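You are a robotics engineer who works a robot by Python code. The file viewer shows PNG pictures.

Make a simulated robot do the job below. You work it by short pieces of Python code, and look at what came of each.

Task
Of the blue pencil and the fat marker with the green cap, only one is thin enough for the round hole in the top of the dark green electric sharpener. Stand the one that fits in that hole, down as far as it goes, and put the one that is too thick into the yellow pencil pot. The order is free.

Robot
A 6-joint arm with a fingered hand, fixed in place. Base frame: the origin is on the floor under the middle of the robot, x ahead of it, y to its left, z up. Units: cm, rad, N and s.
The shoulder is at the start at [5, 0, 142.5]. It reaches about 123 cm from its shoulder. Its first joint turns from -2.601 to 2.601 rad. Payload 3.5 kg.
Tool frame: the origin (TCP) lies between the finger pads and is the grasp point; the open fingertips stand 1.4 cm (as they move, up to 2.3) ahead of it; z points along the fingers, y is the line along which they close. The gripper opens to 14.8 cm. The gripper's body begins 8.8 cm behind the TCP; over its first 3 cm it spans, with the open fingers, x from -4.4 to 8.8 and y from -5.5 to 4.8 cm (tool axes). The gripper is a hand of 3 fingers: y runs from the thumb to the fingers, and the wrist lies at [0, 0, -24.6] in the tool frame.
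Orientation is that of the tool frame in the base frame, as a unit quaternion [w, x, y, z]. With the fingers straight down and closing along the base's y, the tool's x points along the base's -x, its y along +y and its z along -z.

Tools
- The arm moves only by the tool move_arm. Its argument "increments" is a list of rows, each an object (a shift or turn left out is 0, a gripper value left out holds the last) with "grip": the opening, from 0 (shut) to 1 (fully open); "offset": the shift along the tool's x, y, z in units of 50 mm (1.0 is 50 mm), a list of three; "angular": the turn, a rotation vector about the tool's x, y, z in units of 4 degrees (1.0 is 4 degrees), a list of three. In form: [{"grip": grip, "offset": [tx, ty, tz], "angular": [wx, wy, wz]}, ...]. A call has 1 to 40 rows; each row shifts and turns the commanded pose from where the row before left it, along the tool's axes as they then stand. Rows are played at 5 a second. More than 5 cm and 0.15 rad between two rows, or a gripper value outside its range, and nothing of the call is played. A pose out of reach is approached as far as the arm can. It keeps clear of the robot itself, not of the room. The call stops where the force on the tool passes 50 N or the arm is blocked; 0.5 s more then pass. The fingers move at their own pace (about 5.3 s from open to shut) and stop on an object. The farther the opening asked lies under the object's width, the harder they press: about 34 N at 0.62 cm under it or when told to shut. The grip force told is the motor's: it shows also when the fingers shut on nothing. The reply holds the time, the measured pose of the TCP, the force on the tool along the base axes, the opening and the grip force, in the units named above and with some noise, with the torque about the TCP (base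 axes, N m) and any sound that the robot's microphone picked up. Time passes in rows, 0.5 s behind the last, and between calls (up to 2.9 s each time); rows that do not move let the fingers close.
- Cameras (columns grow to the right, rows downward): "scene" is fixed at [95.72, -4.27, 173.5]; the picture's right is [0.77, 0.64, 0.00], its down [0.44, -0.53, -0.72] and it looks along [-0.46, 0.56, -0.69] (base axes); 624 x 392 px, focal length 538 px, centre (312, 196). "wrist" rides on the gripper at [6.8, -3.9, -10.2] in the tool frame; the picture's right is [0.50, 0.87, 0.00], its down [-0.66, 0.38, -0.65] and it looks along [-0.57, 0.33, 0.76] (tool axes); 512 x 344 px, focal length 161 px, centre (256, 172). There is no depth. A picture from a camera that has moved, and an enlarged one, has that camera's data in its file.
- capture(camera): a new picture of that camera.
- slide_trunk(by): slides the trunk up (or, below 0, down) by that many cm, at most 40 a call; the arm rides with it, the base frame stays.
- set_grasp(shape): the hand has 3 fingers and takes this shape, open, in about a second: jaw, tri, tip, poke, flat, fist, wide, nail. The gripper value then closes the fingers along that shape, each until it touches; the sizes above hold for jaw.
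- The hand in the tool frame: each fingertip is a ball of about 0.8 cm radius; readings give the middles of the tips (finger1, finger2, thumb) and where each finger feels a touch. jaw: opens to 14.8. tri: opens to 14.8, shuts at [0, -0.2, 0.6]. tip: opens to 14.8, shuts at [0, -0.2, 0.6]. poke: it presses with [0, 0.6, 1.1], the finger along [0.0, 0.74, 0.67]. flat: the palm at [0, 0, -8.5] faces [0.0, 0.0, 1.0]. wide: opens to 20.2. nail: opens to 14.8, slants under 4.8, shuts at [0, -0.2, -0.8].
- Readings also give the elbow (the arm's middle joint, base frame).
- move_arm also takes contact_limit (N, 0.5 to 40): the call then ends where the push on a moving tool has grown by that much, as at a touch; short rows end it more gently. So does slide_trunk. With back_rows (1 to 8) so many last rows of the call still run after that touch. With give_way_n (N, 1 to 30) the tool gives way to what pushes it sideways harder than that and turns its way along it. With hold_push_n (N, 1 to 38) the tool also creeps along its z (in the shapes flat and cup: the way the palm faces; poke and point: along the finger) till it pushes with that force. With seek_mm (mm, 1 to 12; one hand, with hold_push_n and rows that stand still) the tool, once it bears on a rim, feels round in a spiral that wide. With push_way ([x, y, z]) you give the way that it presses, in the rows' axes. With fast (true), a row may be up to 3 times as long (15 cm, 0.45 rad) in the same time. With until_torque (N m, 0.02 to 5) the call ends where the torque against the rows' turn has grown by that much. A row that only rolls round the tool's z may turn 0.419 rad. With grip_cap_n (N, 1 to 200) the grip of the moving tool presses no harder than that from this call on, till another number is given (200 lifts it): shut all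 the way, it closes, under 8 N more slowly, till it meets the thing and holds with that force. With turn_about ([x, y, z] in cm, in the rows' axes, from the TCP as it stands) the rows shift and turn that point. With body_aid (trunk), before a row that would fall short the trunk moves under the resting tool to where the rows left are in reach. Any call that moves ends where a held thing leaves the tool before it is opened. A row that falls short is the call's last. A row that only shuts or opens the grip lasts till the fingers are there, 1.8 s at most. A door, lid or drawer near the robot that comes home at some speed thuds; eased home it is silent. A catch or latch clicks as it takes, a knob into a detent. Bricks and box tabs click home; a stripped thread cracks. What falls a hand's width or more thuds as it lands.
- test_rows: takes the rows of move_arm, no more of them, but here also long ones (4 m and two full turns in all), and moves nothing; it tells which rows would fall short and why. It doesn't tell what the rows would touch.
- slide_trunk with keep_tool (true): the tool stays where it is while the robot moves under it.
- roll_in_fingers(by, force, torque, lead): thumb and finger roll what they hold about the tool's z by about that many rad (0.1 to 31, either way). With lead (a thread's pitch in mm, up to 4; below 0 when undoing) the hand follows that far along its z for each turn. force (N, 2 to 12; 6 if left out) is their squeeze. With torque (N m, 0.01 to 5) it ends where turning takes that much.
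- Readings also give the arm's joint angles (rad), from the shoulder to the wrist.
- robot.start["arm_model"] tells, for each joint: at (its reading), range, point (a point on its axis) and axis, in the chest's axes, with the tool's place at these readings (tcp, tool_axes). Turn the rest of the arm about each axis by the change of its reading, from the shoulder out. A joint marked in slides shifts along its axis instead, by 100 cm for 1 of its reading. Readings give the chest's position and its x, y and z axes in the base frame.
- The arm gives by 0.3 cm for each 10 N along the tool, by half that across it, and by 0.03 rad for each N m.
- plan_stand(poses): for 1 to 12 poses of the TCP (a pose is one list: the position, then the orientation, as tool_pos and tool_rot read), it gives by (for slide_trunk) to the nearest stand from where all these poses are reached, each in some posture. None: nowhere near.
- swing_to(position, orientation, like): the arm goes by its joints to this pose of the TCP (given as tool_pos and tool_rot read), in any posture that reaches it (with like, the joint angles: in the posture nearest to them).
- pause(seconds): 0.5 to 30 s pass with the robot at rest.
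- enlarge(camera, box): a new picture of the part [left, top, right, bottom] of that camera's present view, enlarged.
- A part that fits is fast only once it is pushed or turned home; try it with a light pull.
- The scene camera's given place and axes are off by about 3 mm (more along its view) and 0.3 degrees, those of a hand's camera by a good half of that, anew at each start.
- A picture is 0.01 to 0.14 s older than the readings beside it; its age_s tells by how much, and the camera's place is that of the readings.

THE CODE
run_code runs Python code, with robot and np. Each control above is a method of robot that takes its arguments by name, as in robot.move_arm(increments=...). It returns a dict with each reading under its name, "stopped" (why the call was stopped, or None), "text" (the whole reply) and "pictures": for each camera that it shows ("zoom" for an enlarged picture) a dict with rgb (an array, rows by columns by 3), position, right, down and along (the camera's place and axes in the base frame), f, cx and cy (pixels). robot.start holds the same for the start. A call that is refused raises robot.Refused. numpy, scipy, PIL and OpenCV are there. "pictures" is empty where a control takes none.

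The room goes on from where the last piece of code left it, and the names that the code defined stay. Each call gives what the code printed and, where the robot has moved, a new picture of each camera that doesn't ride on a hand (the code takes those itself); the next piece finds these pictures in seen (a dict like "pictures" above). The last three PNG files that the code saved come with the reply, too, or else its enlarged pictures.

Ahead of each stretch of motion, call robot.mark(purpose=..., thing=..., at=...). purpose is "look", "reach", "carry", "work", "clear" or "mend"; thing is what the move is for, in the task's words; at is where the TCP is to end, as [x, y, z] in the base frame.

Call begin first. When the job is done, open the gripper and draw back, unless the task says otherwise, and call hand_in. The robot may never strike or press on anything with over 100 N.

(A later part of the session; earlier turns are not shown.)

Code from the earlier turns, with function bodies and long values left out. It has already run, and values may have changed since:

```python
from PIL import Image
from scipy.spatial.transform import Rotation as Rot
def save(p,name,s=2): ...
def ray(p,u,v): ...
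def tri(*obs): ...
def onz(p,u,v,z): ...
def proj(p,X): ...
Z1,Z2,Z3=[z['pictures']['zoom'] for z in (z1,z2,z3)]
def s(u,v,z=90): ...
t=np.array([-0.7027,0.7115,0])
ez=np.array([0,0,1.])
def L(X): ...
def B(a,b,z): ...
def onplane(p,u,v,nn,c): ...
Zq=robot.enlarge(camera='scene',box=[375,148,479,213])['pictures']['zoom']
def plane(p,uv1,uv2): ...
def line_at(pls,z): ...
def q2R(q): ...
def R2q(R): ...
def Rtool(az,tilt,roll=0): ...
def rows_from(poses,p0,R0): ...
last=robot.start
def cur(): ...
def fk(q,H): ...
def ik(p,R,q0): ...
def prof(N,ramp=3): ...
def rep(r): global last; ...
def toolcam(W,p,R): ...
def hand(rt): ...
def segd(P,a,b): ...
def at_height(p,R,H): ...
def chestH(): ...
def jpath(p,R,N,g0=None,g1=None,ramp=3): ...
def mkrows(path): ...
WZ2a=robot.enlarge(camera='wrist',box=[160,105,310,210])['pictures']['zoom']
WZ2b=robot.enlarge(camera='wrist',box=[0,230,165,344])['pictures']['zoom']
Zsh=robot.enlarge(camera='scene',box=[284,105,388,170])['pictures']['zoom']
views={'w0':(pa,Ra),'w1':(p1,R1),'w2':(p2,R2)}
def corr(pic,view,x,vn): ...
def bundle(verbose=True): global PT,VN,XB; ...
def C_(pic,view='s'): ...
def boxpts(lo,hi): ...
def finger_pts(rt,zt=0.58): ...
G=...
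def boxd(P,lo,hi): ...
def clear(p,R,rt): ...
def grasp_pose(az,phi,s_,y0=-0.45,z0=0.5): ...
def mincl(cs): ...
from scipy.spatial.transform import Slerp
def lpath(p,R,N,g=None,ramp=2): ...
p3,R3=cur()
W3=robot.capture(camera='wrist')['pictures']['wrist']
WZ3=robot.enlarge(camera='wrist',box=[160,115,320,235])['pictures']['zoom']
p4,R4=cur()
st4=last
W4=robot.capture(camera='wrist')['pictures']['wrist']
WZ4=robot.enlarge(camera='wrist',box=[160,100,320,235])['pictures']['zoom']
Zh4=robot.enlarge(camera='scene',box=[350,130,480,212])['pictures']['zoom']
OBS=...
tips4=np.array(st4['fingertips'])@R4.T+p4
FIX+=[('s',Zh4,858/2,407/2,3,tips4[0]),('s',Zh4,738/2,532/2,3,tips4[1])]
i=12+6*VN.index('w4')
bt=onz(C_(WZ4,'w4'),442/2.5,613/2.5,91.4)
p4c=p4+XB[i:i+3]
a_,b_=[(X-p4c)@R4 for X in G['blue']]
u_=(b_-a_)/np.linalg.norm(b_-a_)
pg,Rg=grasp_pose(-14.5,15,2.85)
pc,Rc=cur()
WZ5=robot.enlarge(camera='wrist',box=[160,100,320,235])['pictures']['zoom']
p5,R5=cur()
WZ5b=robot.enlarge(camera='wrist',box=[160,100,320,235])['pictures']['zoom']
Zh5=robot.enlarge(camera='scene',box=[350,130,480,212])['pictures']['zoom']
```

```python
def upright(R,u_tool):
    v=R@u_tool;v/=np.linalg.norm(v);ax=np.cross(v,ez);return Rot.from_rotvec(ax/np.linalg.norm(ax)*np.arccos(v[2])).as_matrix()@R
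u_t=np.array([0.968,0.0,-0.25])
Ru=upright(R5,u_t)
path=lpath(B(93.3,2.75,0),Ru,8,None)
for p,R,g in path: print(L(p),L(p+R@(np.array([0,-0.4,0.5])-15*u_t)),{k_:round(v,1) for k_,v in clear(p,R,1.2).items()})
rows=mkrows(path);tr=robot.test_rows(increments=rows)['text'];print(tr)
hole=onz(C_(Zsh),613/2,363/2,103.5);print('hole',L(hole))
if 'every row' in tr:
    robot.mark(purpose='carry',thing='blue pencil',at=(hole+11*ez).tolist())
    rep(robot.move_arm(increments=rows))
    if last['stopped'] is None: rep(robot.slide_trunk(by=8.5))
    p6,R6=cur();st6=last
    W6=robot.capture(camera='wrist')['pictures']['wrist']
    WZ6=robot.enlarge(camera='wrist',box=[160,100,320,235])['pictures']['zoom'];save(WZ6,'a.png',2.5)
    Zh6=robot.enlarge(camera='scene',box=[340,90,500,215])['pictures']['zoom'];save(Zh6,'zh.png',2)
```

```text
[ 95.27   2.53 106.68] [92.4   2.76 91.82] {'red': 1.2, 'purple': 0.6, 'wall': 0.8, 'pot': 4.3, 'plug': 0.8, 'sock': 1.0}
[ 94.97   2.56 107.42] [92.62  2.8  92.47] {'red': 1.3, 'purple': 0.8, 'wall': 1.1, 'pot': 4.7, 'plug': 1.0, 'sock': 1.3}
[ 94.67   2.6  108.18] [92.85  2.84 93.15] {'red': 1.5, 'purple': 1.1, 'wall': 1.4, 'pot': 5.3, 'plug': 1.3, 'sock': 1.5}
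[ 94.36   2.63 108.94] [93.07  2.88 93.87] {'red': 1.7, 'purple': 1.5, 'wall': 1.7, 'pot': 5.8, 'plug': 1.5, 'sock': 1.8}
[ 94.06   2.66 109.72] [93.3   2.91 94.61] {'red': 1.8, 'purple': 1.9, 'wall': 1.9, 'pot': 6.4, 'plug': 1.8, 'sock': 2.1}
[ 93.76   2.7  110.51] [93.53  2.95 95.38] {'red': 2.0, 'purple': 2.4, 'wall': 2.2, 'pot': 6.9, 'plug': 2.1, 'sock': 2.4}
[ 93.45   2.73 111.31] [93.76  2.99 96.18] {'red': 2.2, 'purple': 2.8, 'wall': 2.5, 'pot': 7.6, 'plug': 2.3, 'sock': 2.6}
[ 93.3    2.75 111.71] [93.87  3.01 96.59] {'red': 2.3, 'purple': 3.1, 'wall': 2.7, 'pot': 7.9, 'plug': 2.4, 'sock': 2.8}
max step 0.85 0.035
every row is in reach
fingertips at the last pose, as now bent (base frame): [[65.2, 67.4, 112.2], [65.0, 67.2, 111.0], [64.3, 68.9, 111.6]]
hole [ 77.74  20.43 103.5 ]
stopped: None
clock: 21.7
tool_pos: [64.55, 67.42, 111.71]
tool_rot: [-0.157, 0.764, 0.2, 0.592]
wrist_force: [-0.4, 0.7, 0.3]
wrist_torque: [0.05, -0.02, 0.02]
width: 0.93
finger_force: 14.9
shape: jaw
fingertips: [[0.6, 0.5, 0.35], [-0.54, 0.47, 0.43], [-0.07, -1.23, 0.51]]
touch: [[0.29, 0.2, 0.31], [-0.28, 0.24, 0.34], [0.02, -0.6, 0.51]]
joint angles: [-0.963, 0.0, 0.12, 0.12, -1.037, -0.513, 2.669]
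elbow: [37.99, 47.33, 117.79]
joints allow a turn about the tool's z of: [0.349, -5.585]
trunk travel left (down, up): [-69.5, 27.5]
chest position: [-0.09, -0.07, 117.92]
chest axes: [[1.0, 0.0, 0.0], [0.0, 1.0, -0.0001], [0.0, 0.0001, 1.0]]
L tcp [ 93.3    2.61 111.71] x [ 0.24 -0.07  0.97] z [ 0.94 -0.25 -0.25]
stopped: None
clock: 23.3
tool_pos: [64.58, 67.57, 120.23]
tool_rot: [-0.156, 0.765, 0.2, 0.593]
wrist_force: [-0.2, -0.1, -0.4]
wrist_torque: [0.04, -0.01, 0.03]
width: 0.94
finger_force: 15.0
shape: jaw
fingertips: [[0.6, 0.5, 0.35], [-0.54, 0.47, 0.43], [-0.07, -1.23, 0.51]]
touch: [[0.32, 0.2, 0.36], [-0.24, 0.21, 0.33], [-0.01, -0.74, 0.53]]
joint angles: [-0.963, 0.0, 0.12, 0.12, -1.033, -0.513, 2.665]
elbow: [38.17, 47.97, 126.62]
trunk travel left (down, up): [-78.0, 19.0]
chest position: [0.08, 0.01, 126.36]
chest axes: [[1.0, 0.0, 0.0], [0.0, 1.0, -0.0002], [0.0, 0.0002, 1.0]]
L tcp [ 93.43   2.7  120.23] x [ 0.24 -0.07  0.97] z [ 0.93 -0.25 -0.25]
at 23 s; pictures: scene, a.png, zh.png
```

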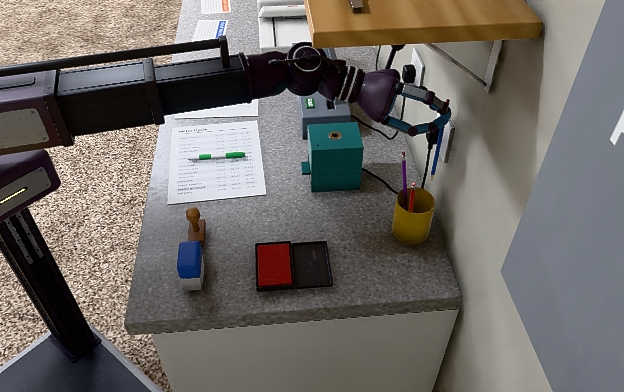

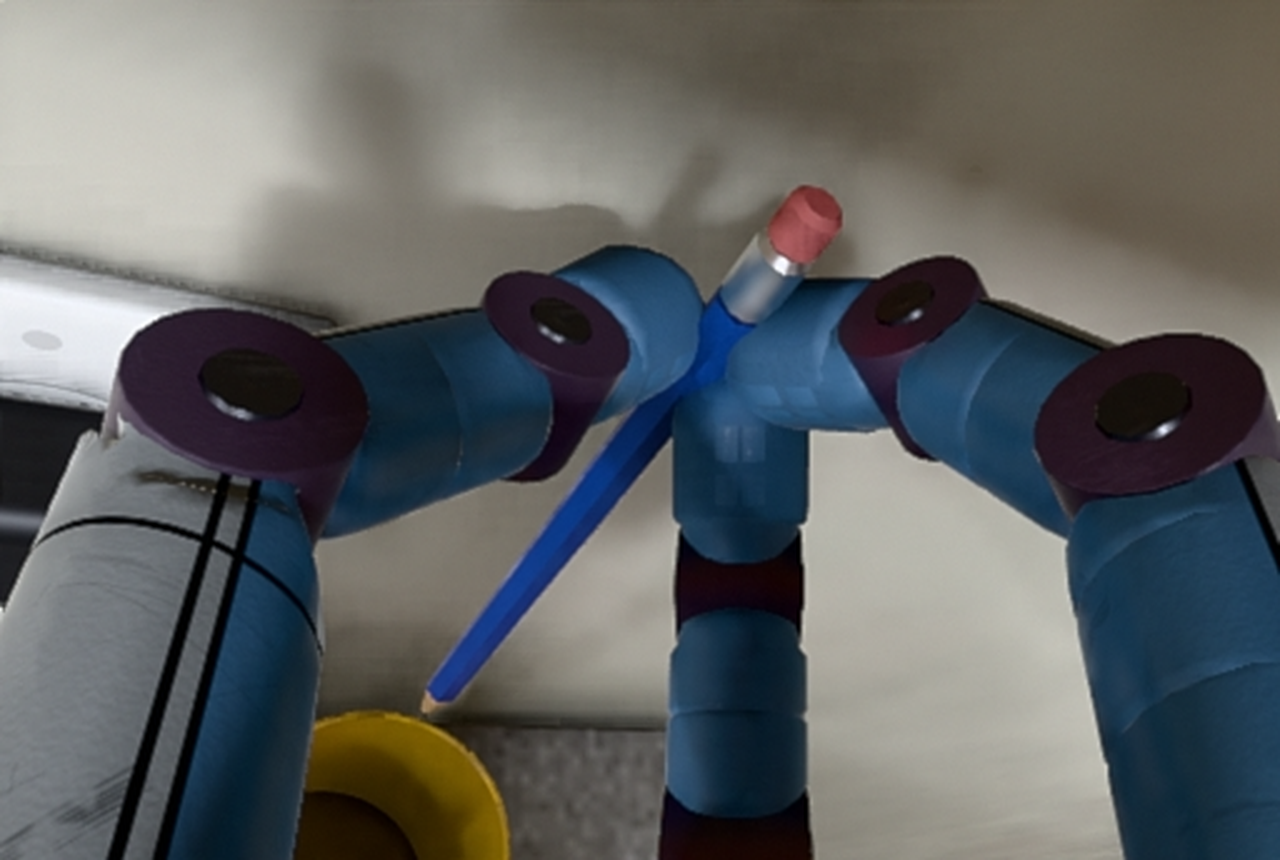

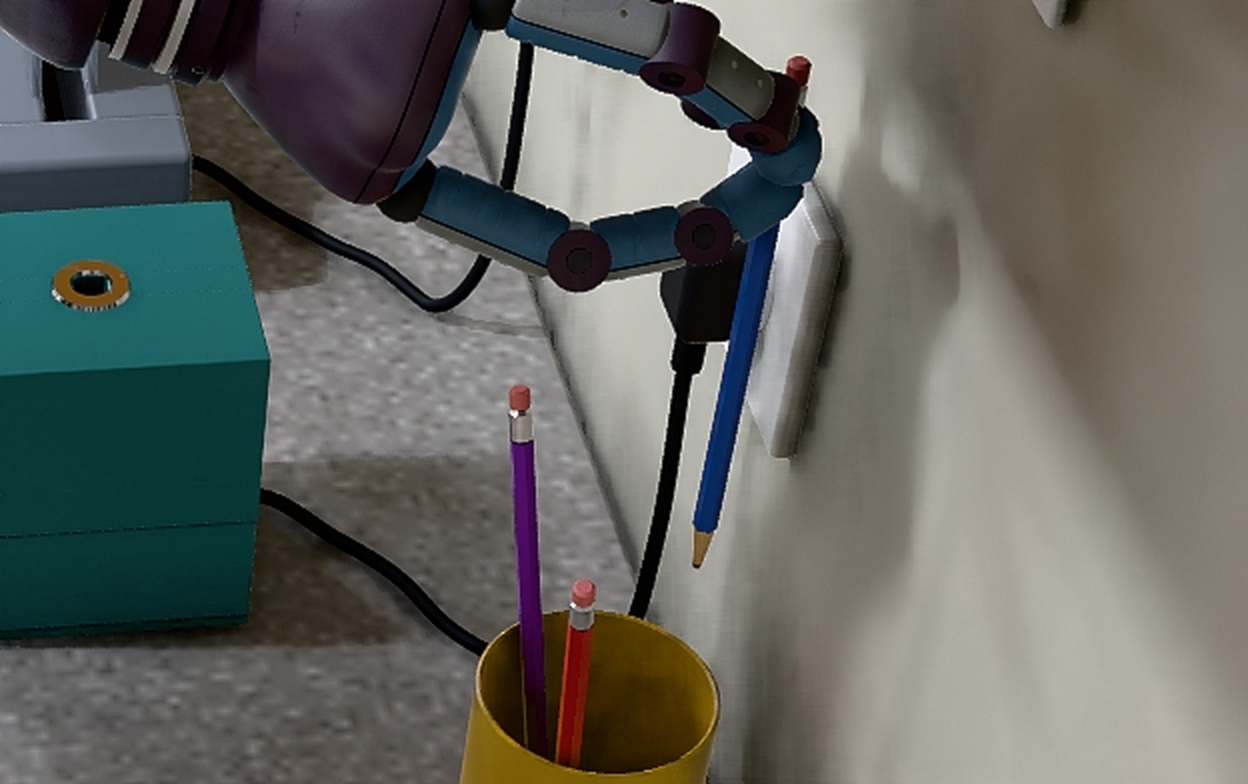

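```python
cw=C_(WZ6,(p6,R6));cs=C_(Zh6)
top,e1=tri((cw,822/2.5,207/2.5),(cs,799/2,63/2));tip,e2=tri((cw,424/2.5,712/2.5),(cs,696/2,569/2))
print(L(top),e1,L(tip),e2,np.linalg.norm(top-tip))
top_t,tip_t=(top-p6)@R6,(tip-p6)@R6;u_t=(top_t-tip_t)/np.linalg.norm(top_t-tip_t);print(top_t,tip_t,u_t)
from scipy.interpolate import CubicSpline
Rh=upright(Rtool(12,14),u_t)
def carry(way,Rend,off,N,g=None,ramp=3):
    pc,Rc=cur();H=chestH();sl=Slerp([0,1],Rot.from_matrix([Rc,Rend]))
    P=np.array([pc+Rc@off]+way);P[:,2]=0
    d=np.r_[0,np.cumsum(np.linalg.norm(np.diff(P,axis=0),axis=1))];sp=CubicSpline(d/d[-1],P,bc_type='natural');out=[]
    for u in prof(N,ramp):
        u=min(u,1);R=sl(u).as_matrix();out.append((at_height(sp(u)-R@off,R,H),R,g(u) if callable(g) else g))
    return out
path=carry([B(88.5,2.9,0),B(83,7,0),hole],Rh,tip_t,16)
for p,R,g in path: print(L(p+R@tip_t),ik(p,R,last['joint angles'])[0])
rows=mkrows(path);print(robot.test_rows(increments=rows)['text'])
```

```text
[ 94.03   2.92 122.95] [0.01, 0.01] [ 93.86   2.56 105.13] [0.02, 0.02] 17.824314853592558
[ 2.76 -0.38 -0.17] [-14.51   0.04   4.2 ] [ 0.97 -0.02 -0.25]
[ 93.21   2.53 105.13] [-0.96  0.    0.12  0.12 -1.02 -0.5   2.65]
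[ 91.91   2.5  105.13] [-0.96  0.    0.11  0.11 -1.   -0.48  2.62]
[ 90.01   2.59 105.13] [-0.95  0.    0.1   0.1  -0.95 -0.44  2.57]
[ 88.18   3.   105.13] [-0.95  0.    0.09  0.09 -0.9  -0.41  2.52]
[ 86.48   3.82 105.13] [-0.95  0.    0.08  0.08 -0.86 -0.39  2.48]
[ 84.92   4.97 105.13] [-0.96  0.    0.07  0.07 -0.82 -0.37  2.44]
[ 83.53   6.36 105.14] [-0.98  0.    0.06  0.06 -0.78 -0.36  2.4 ]
[ 82.34   7.89 105.15] [-0.99  0.    0.06  0.06 -0.75 -0.35  2.36]
[ 81.33   9.51 105.15] [-1.01  0.    0.05  0.05 -0.71 -0.33  2.33]
[ 80.48  11.21 105.16] [-1.03  0.    0.05  0.05 -0.68 -0.32  2.29]
[ 79.77  12.98 105.17] [-1.05  0.    0.05  0.05 -0.64 -0.31  2.25]
[ 79.17  14.8  105.19] [-1.07  0.    0.05  0.05 -0.61 -0.31  2.22]
[ 78.65  16.65 105.2 ] [-1.09  0.    0.05  0.05 -0.57 -0.3   2.18]
[ 78.18  18.53 105.21] [-1.11  0.    0.05  0.05 -0.53 -0.29  2.14]
[ 77.88  19.79 105.22] [-1.12  0.    0.05  0.05 -0.5  -0.28  2.11]
[ 77.74  20.43 105.23] [-1.13  0.    0.05  0.05 -0.49 -0.28  2.1 ]
max step 1.94 0.034
every row is in reach
fingertips at the last pose, as now bent (base frame): [[41.6, 68.6, 120.8], [41.4, 68.4, 119.7], [40.2, 69.5, 120.3]]
at 23 s; pictures: scene
```

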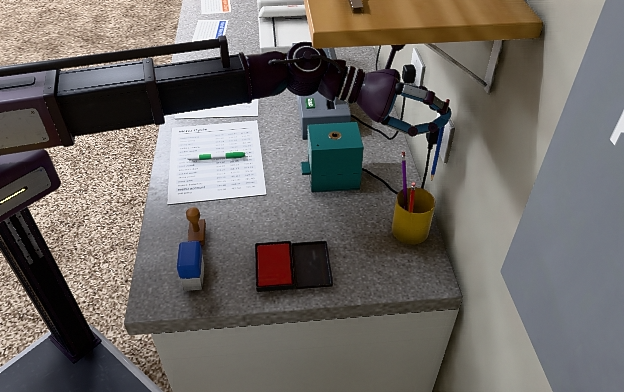

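```python
robot.mark(purpose='carry',thing='blue pencil',at=path[-1][0].tolist())
rep(robot.move_arm(increments=rows))
p7,R7=cur();st7=last
W7=robot.capture(camera='wrist')['pictures']['wrist'];save(W7,'w2.png',2.5)
WZ7=robot.enlarge(camera='wrist',box=[160,180,260,250])['pictures']['zoom'];save(WZ7,'a.png',2.5)
Zh7=robot.enlarge(camera='scene',box=[270,55,420,155])['pictures']['zoom'];save(Zh7,'zh.png',2)
```

```text
stopped: None
clock: 27.1
tool_pos: [40.81, 68.51, 120.37]
tool_rot: [-0.298, 0.7, 0.368, 0.534]
wrist_force: [-0.2, -0.2, -0.3]
wrist_torque: [0.0, -0.01, 0.01]
width: 0.94
finger_force: 14.8
shape: jaw
fingertips: [[0.6, 0.5, 0.35], [-0.54, 0.47, 0.43], [-0.07, -1.23, 0.51]]
touch: [[0.3, 0.22, 0.33], [-0.31, 0.19, 0.39], [0.02, -0.9, 0.51]]
joint angles: [-1.129, 0.0, 0.049, 0.049, -0.475, -0.286, 2.087]
elbow: [23.27, 39.44, 126.7]
joints allow a turn about the tool's z of: [0.873, -5.061]
trunk travel left (down, up): [-78.0, 19.0]
chest position: [-0.03, -0.01, 126.51]
chest axes: [[1.0, 0.0, 0.0], [0.0, 1.0, -0.0001], [0.0, 0.0001, 1.0]]
L tcp [ 77.18  20.07 120.37] x [0.25 0.03 0.97] z [ 0.95  0.21 -0.25]
at 27 s; pictures: scene, w2.png, a.png, zh.png
```

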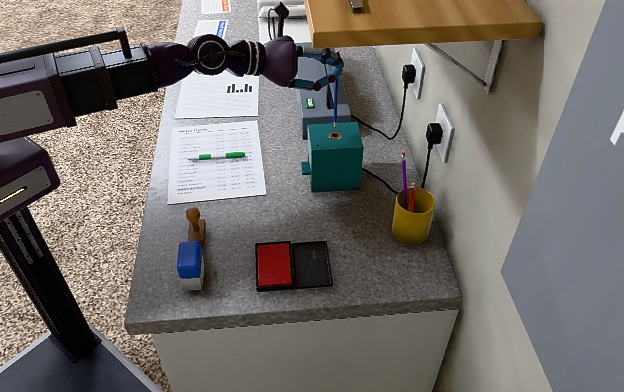

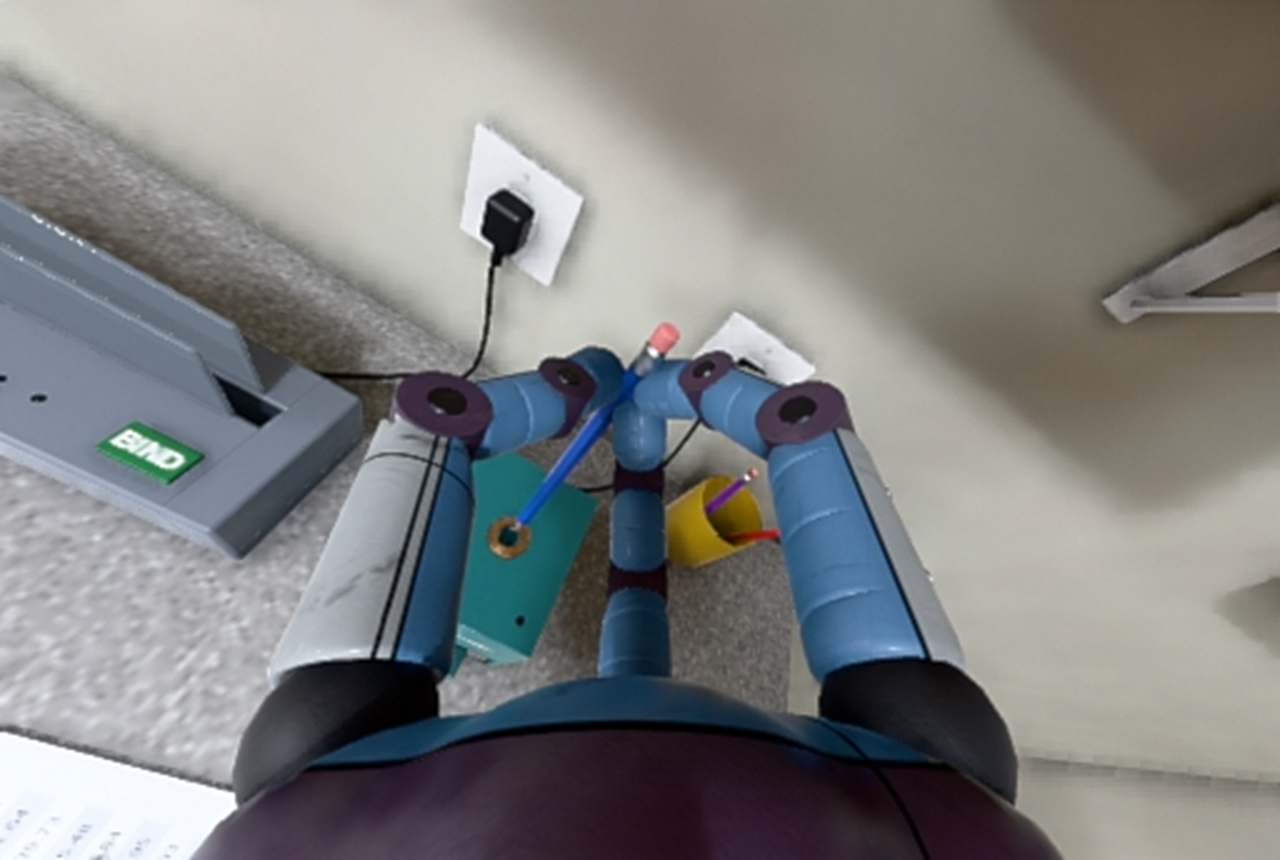

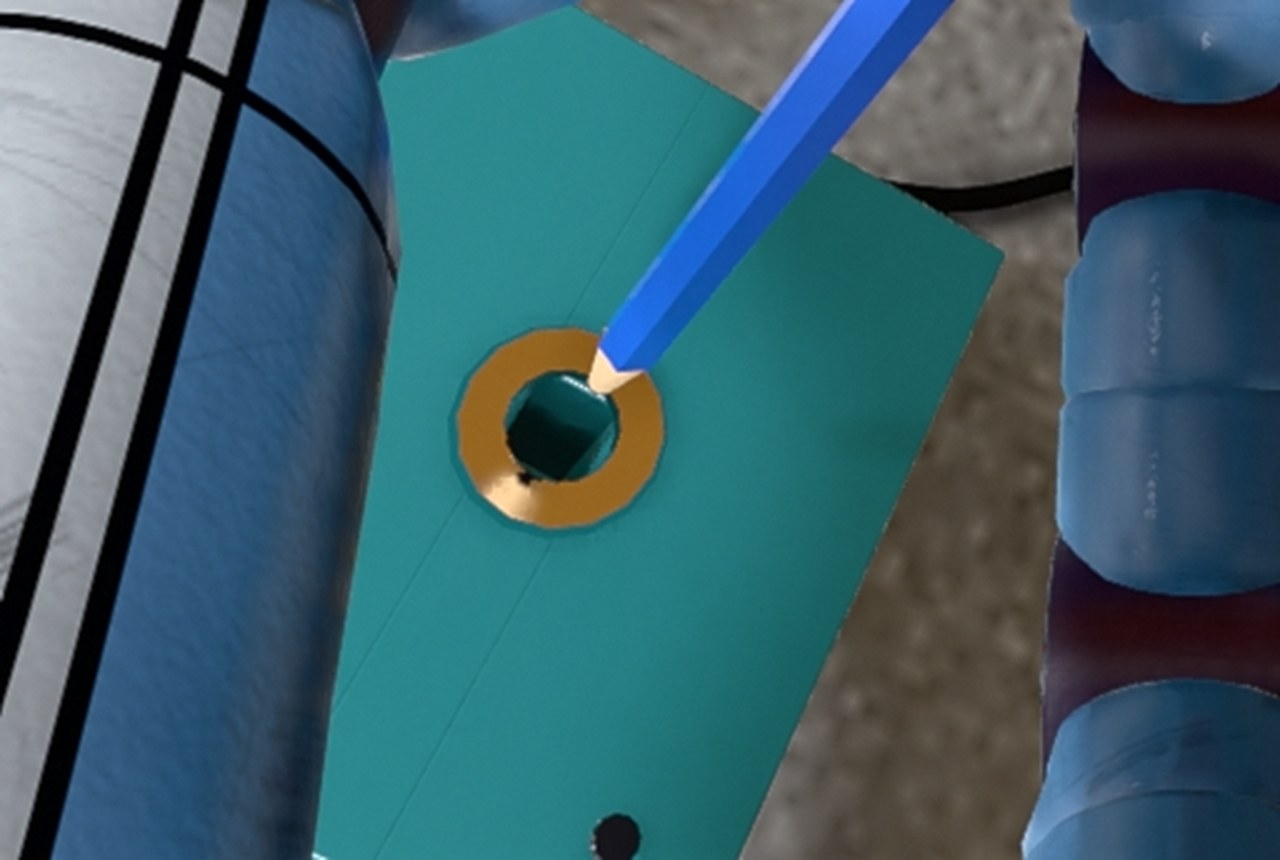

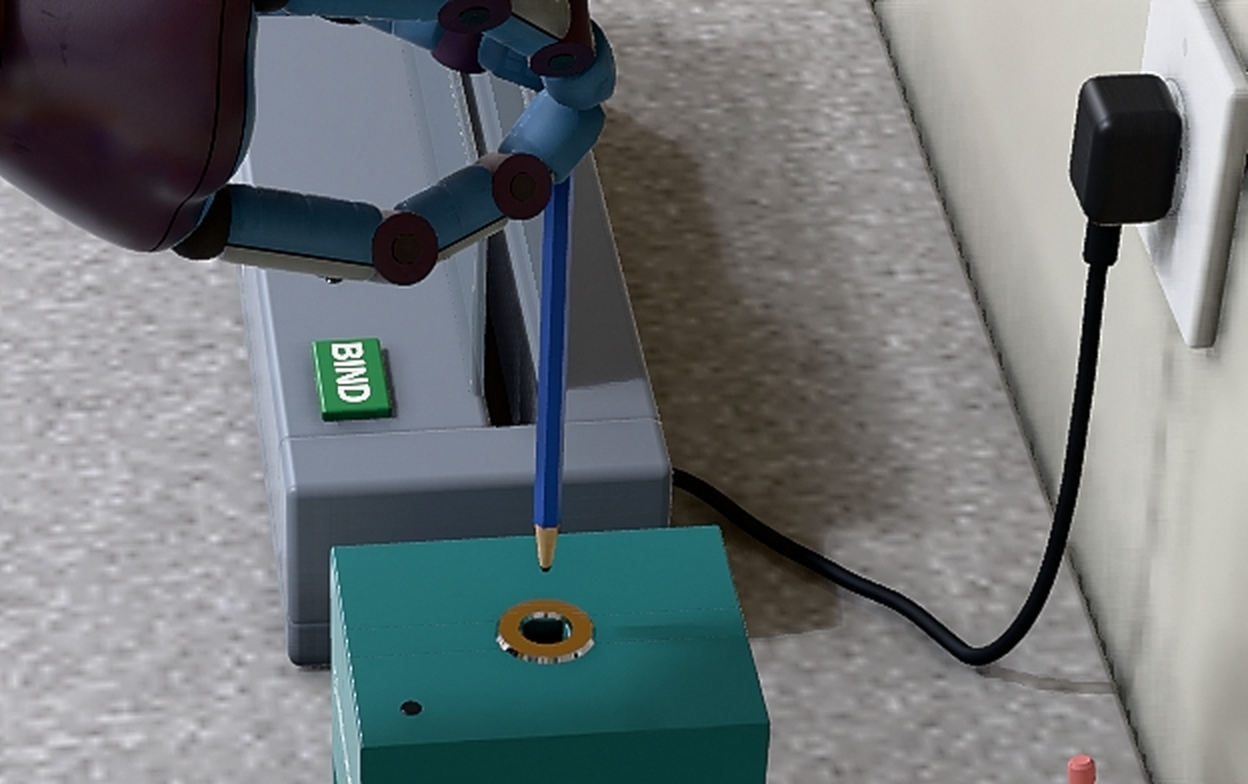

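```python
cw=C_(WZ7,(p7,R7));cs=C_(Zh7)
tip,e=tri((cw,598/2.5,386/2.5),(cs,546/2,572/2));print('tip',L(tip),e)
neck,e=tri((cw,626/2.5,350/2.5),(cs,546.5/2,521/2));print('neck',L(neck),e)
hl,e=tri((cw,562/2.5,426/2.5),(cs,545.5/2,627.5/2));print('hole',L(hl),e)
pls=[plane(cw,(626/2.5,350/2.5),(898/2.5,0)),plane(cs,(546.5/2,521/2),(556/2,230/2))]
print([L(line_at(pls,z)) for z in (99,103.5,110,120)])
print('hole dia',np.linalg.norm(onz(cw,505/2.5,426/2.5,hl[2])-onz(cw,619/2.5,426/2.5,hl[2])),'slot',L(onz(cw,460/2.5,499/2.5,103.25)),L(onz(cw,549/2.5,545/2.5,103.25)))
```

```text
tip [ 77.59  20.34 105.41] [0.09, 0.09]
neck [ 77.53  20.37 107.05] [0.12, 0.12]
hole [ 77.63  20.37 103.52] [0.09, 0.09]
[array([77.63, 20.26, 99.  ]), array([ 77.63,  20.29, 103.5 ]), array([ 77.64,  20.34, 110.  ]), array([ 77.65,  20.41, 120.  ])]
hole dia 1.424058988338524 slot [ 76.23  20.97 103.25] [ 76.24  19.73 103.25]
at 27 s; pictures: none, as the robot has not moved
```

```python
robot.mark(purpose='carry',thing='blue pencil',at=(p7-6.5*ez).tolist())
rep(robot.slide_trunk(by=-11,contact_limit=3))
p8,R8=cur();st8=last
WZ8=robot.enlarge(camera='wrist',box=[160,100,320,235])['pictures']['zoom'];save(WZ8,'a.png',2.5)
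Zh8=robot.enlarge(camera='scene',box=[270,55,420,155])['pictures']['zoom'];save(Zh8,'zh.png',2)
```

```text
stopped: the force on the tool changed by as much as was asked; the commanded pose is now the measured one
clock: 32.0
tool_pos: [40.92, 68.5, 113.58]
tool_rot: [-0.299, 0.7, 0.368, 0.534]
wrist_force: [0.4, -0.5, 0.6]
wrist_torque: [0.03, 0.03, 0.0]
width: 0.92
finger_force: 14.4
shape: jaw
fingertips: [[0.6, 0.54, 0.25], [-0.44, 0.45, 0.3], [-0.05, -1.26, 0.64]]
touch: [-, -, [-0.01, -0.75, 0.46]]
joint angles: [-1.129, 0.0, 0.049, 0.049, -0.475, -0.286, 2.089]
elbow: [23.92, 39.72, 119.83]
trunk travel left (down, up): [-71.3, 25.7]
chest position: [0.02, -0.08, 119.83]
chest axes: [[1.0, 0.0, -0.0001], [0.0, 1.0, -0.0001], [0.0001, 0.0001, 1.0]]
stopped: the force on the tool changed by as much as was asked; the commanded pose is now the measured one
L tcp [ 77.25  19.98 113.58] x [0.25 0.03 0.97] z [ 0.95  0.21 -0.25]
at 32 s; pictures: scene, a.png, zh.png
```

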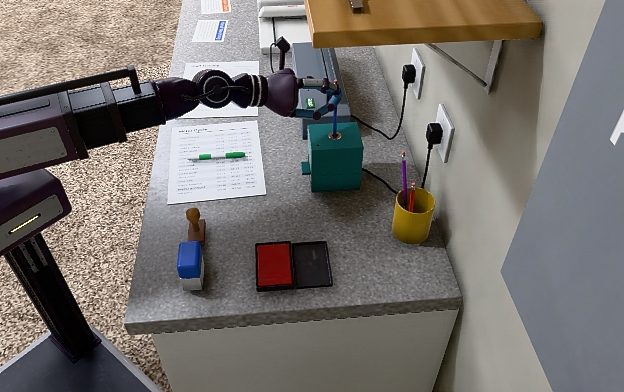

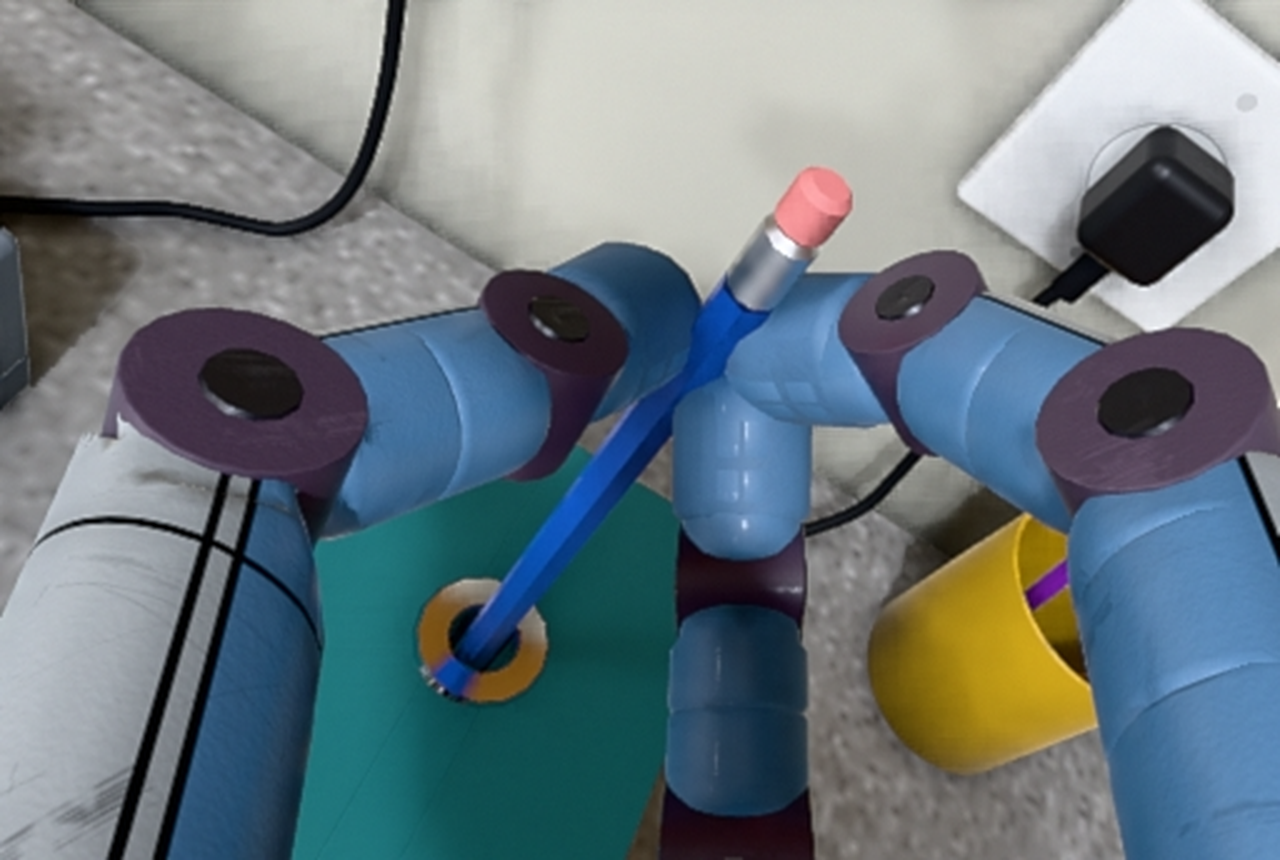

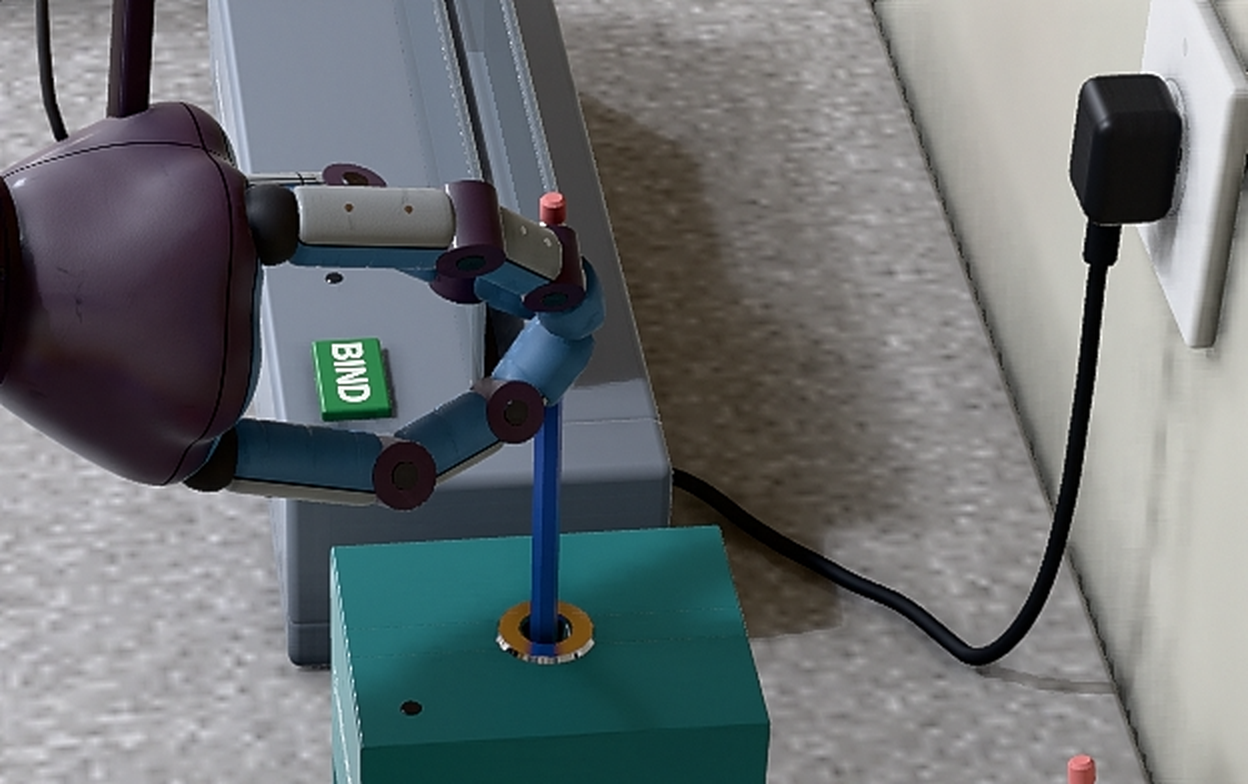

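```python
cw=C_(WZ8,(p8,R8));cs=C_(Zh8)
top,e=tri((cw,829/2.5,189/2.5),(cs,553/2,199/2));print('top',L(top),e,'tip z',top[2]-17.85)
c2=C_(Z2)
for uv in [(310,169),(310,256),(310,282),(310,353)]: print(L(onplane(c2,*uv,t,16.06)))
cb=C_(WZ2b,'w2')
for uv in [(622,500),(722,470),(762,380)]: print(L(onplane(cb,uv[0]/2.5,uv[1]/2.5,t,16.06)))
Zs8=robot.enlarge(camera='scene',box=[284,128,388,193])['pictures']['zoom']
im=Zs8['rgb'].astype(float);Image.fromarray(np.clip(im*2.2,0,255).astype('uint8')).resize((1248,784),Image.LANCZOS).save('c.png')
WZ8b=robot.enlarge(camera='wrist',box=[172,172,258,230])['pictures']['zoom'];save(WZ8b,'a.png',2.5)
Zm=robot.enlarge(camera='scene',box=[165,124,269,189])['pictures']['zoom'];save(Zm,'b.png',2)
```

```text
top [ 77.54  20.53 116.78] [0.07, 0.07] tip z 98.93
[ 77.52  16.06 103.27]
[77.68 16.06 97.78]
[77.73 16.06 96.06]
[77.87 16.06 91.19]
[ 79.39  16.06 103.13]
[78.21 16.06 97.88]
[78.87 16.06 95.91]
at 32 s; pictures: c.png, a.png, b.png
```

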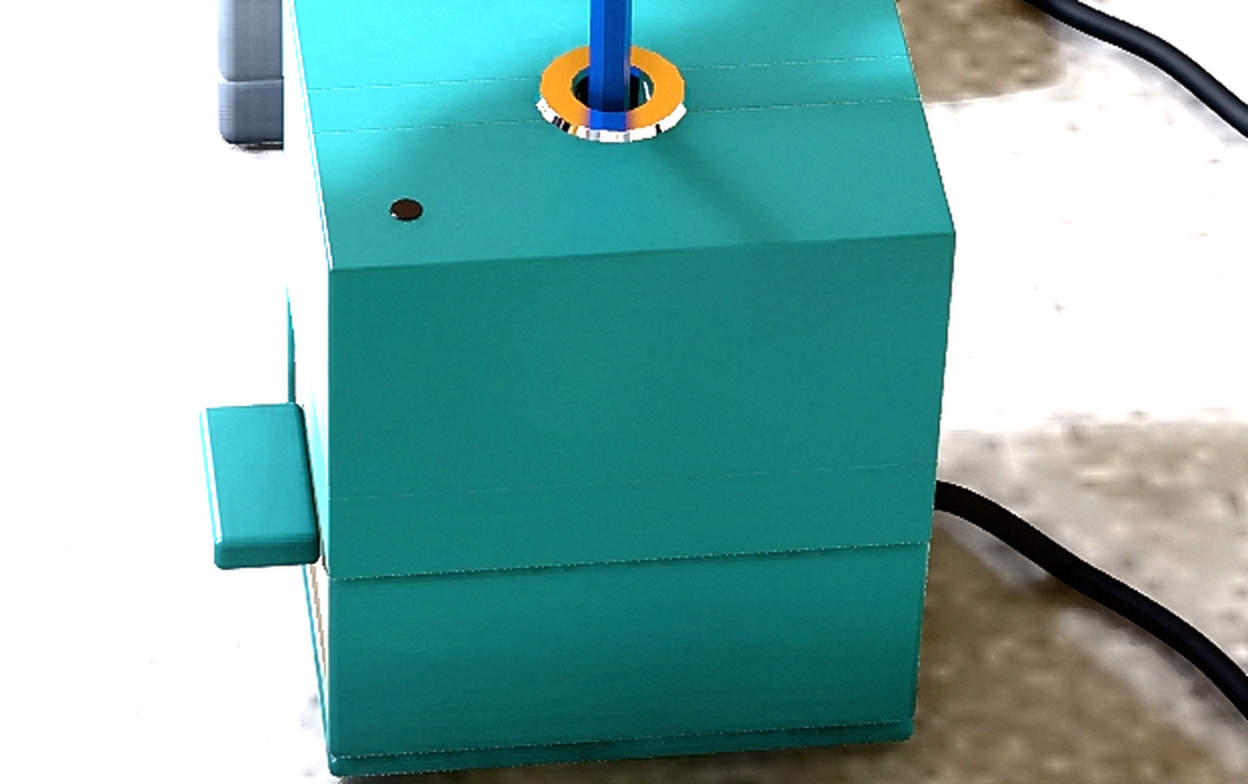

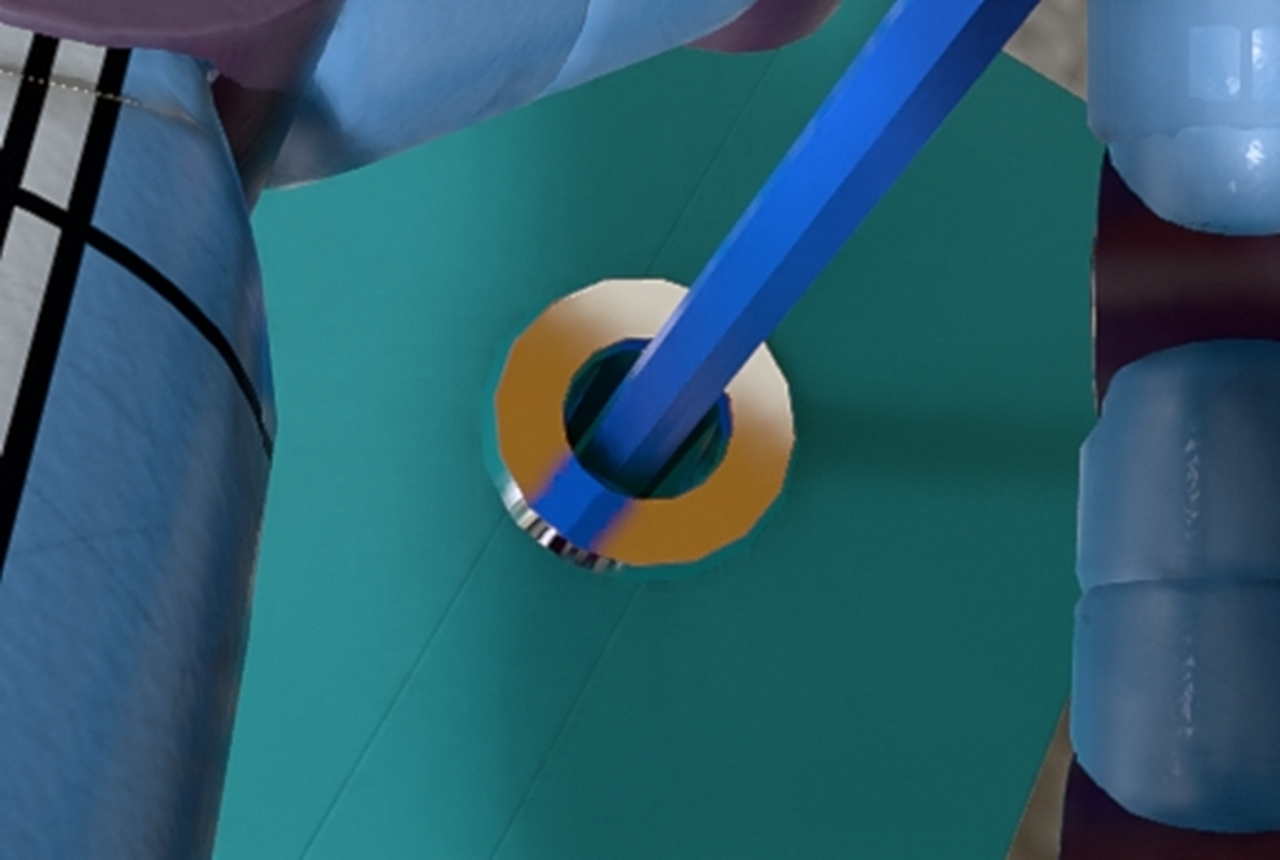

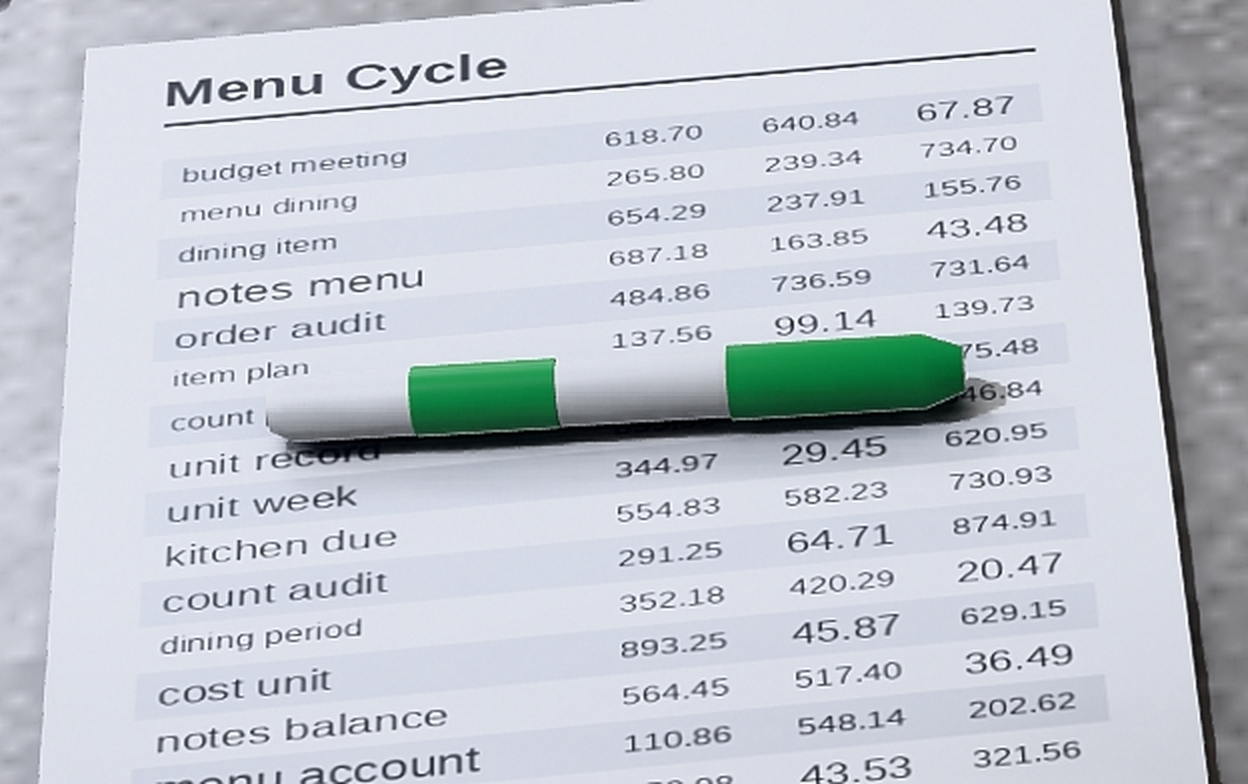

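```python
im=WZ7['rgb'][135:205,185:265].astype(float);im=255*(im/255)**0.45
a=Image.fromarray(im.astype('uint8')).resize((800,700),Image.BICUBIC);a.save('a.png')
im=WZ8b['rgb'][125:210,215:305].astype(float);im=255*(im/255)**0.45
Image.fromarray(im.astype('uint8')).resize((900,850),Image.BICUBIC).save('b.png')
cw=C_(WZ7,(p7,R7))
for z in (103.25,102,101,100,99,97.8):
    print(z,(proj(cw,np.array([B(77.63+0.62,20.37+s_,z) for s_ in(-.62,.62)]))-[185,135])*10)
```

```text
103.25 [[656.7  272.04]
 [322.1   90.58]]
102 [[566.2  376.42]
 [242.44 202.13]]
101 [[498.16 454.9 ]
 [182.58 285.96]]
100 [[433.67 529.29]
 [125.86 365.38]]
99 [[372.46 599.9 ]
 [ 72.05 440.74]]
97.8 [[302.98 680.04]
 [ 11.   526.22]]
at 32 s; pictures: a.png, b.png
```

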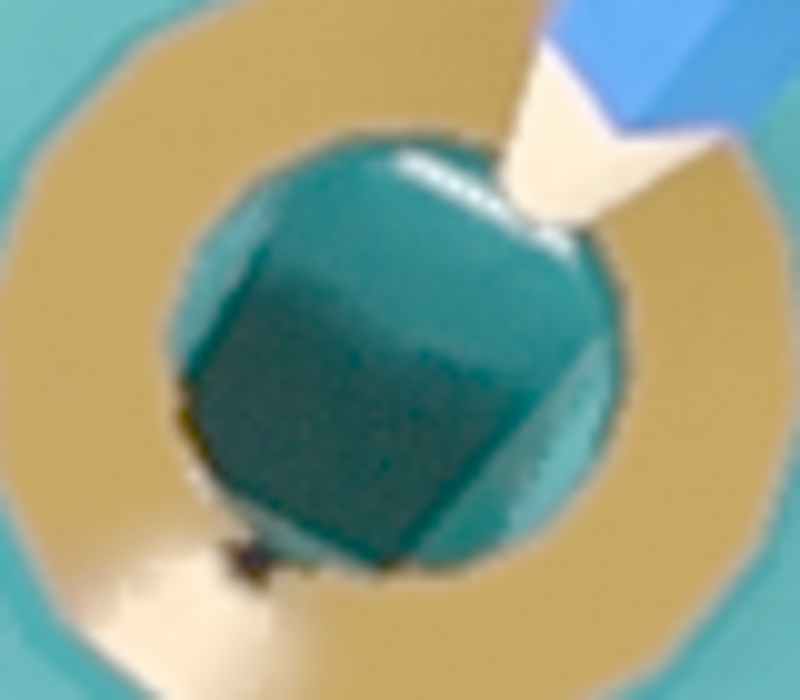

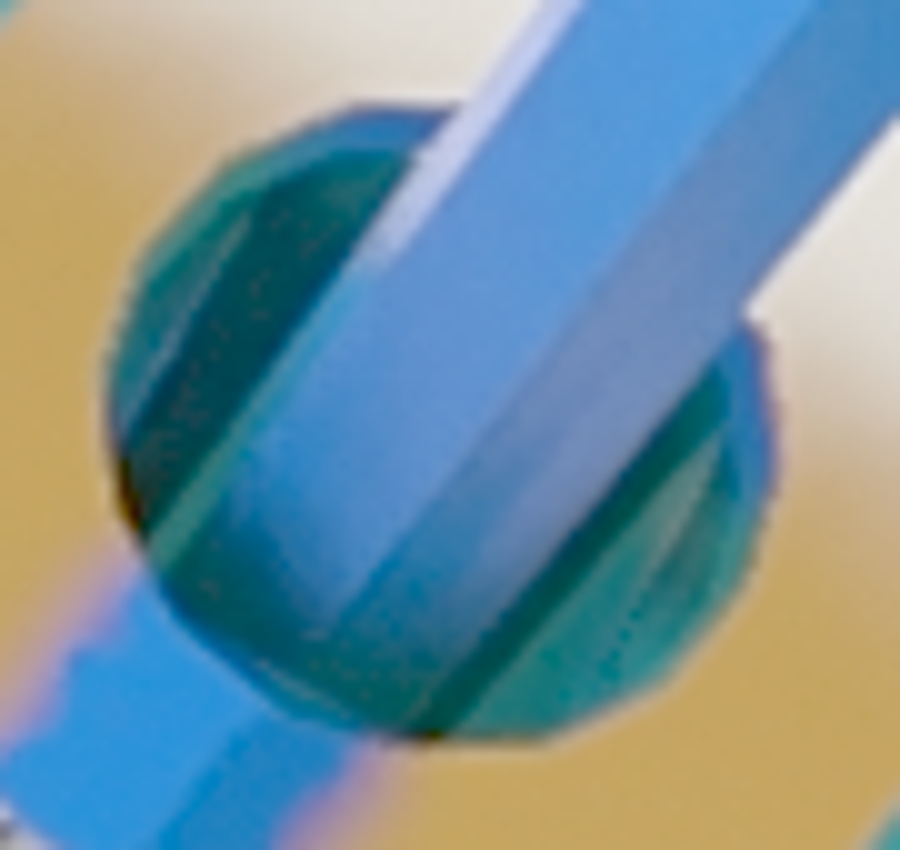

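```python
robot.mark(purpose='work',thing='blue pencil',at=(p8-0.6*ez).tolist())
rep(robot.slide_trunk(by=-0.7,contact_limit=9))
p9,R9=cur();st9=last
WZ9=robot.enlarge(camera='wrist',box=[160,100,320,235])['pictures']['zoom'];save(WZ9,'a.png',2.5)
Zh9=robot.enlarge(camera='scene',box=[270,55,420,155])['pictures']['zoom'];save(Zh9,'zh.png',2)
```

```text
stopped: the force on the tool changed by as much as was asked; the commanded pose is now the measured one
clock: 33.4
tool_pos: [40.78, 68.56, 113.24]
tool_rot: [-0.303, 0.697, 0.369, 0.536]
wrist_force: [-0.4, 0.6, 4.8]
wrist_torque: [0.09, 0.05, 0.07]
width: 0.96
finger_force: 14.9
shape: jaw
fingertips: [[0.66, 0.52, 0.31], [-0.44, 0.45, 0.3], [-0.05, -1.26, 0.64]]
touch: [-, -, [0.04, -0.8, 0.57]]
joint angles: [-1.129, 0.0, 0.049, 0.049, -0.476, -0.276, 2.091]
elbow: [23.19, 39.42, 119.42]
trunk travel left (down, up): [-70.8, 26.2]
chest position: [-0.03, 0.06, 119.24]
chest axes: [[1.0, 0.0, 0.0003], [0.0, 1.0, 0.0002], [-0.0003, -0.0002, 1.0]]
stopped: the force on the tool changed by as much as was asked; the commanded pose is now the measured one
L tcp [ 77.19  20.12 113.24] x [0.24 0.03 0.97] z [ 0.95  0.21 -0.24]
at 33 s; pictures: scene, a.png, zh.png
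```

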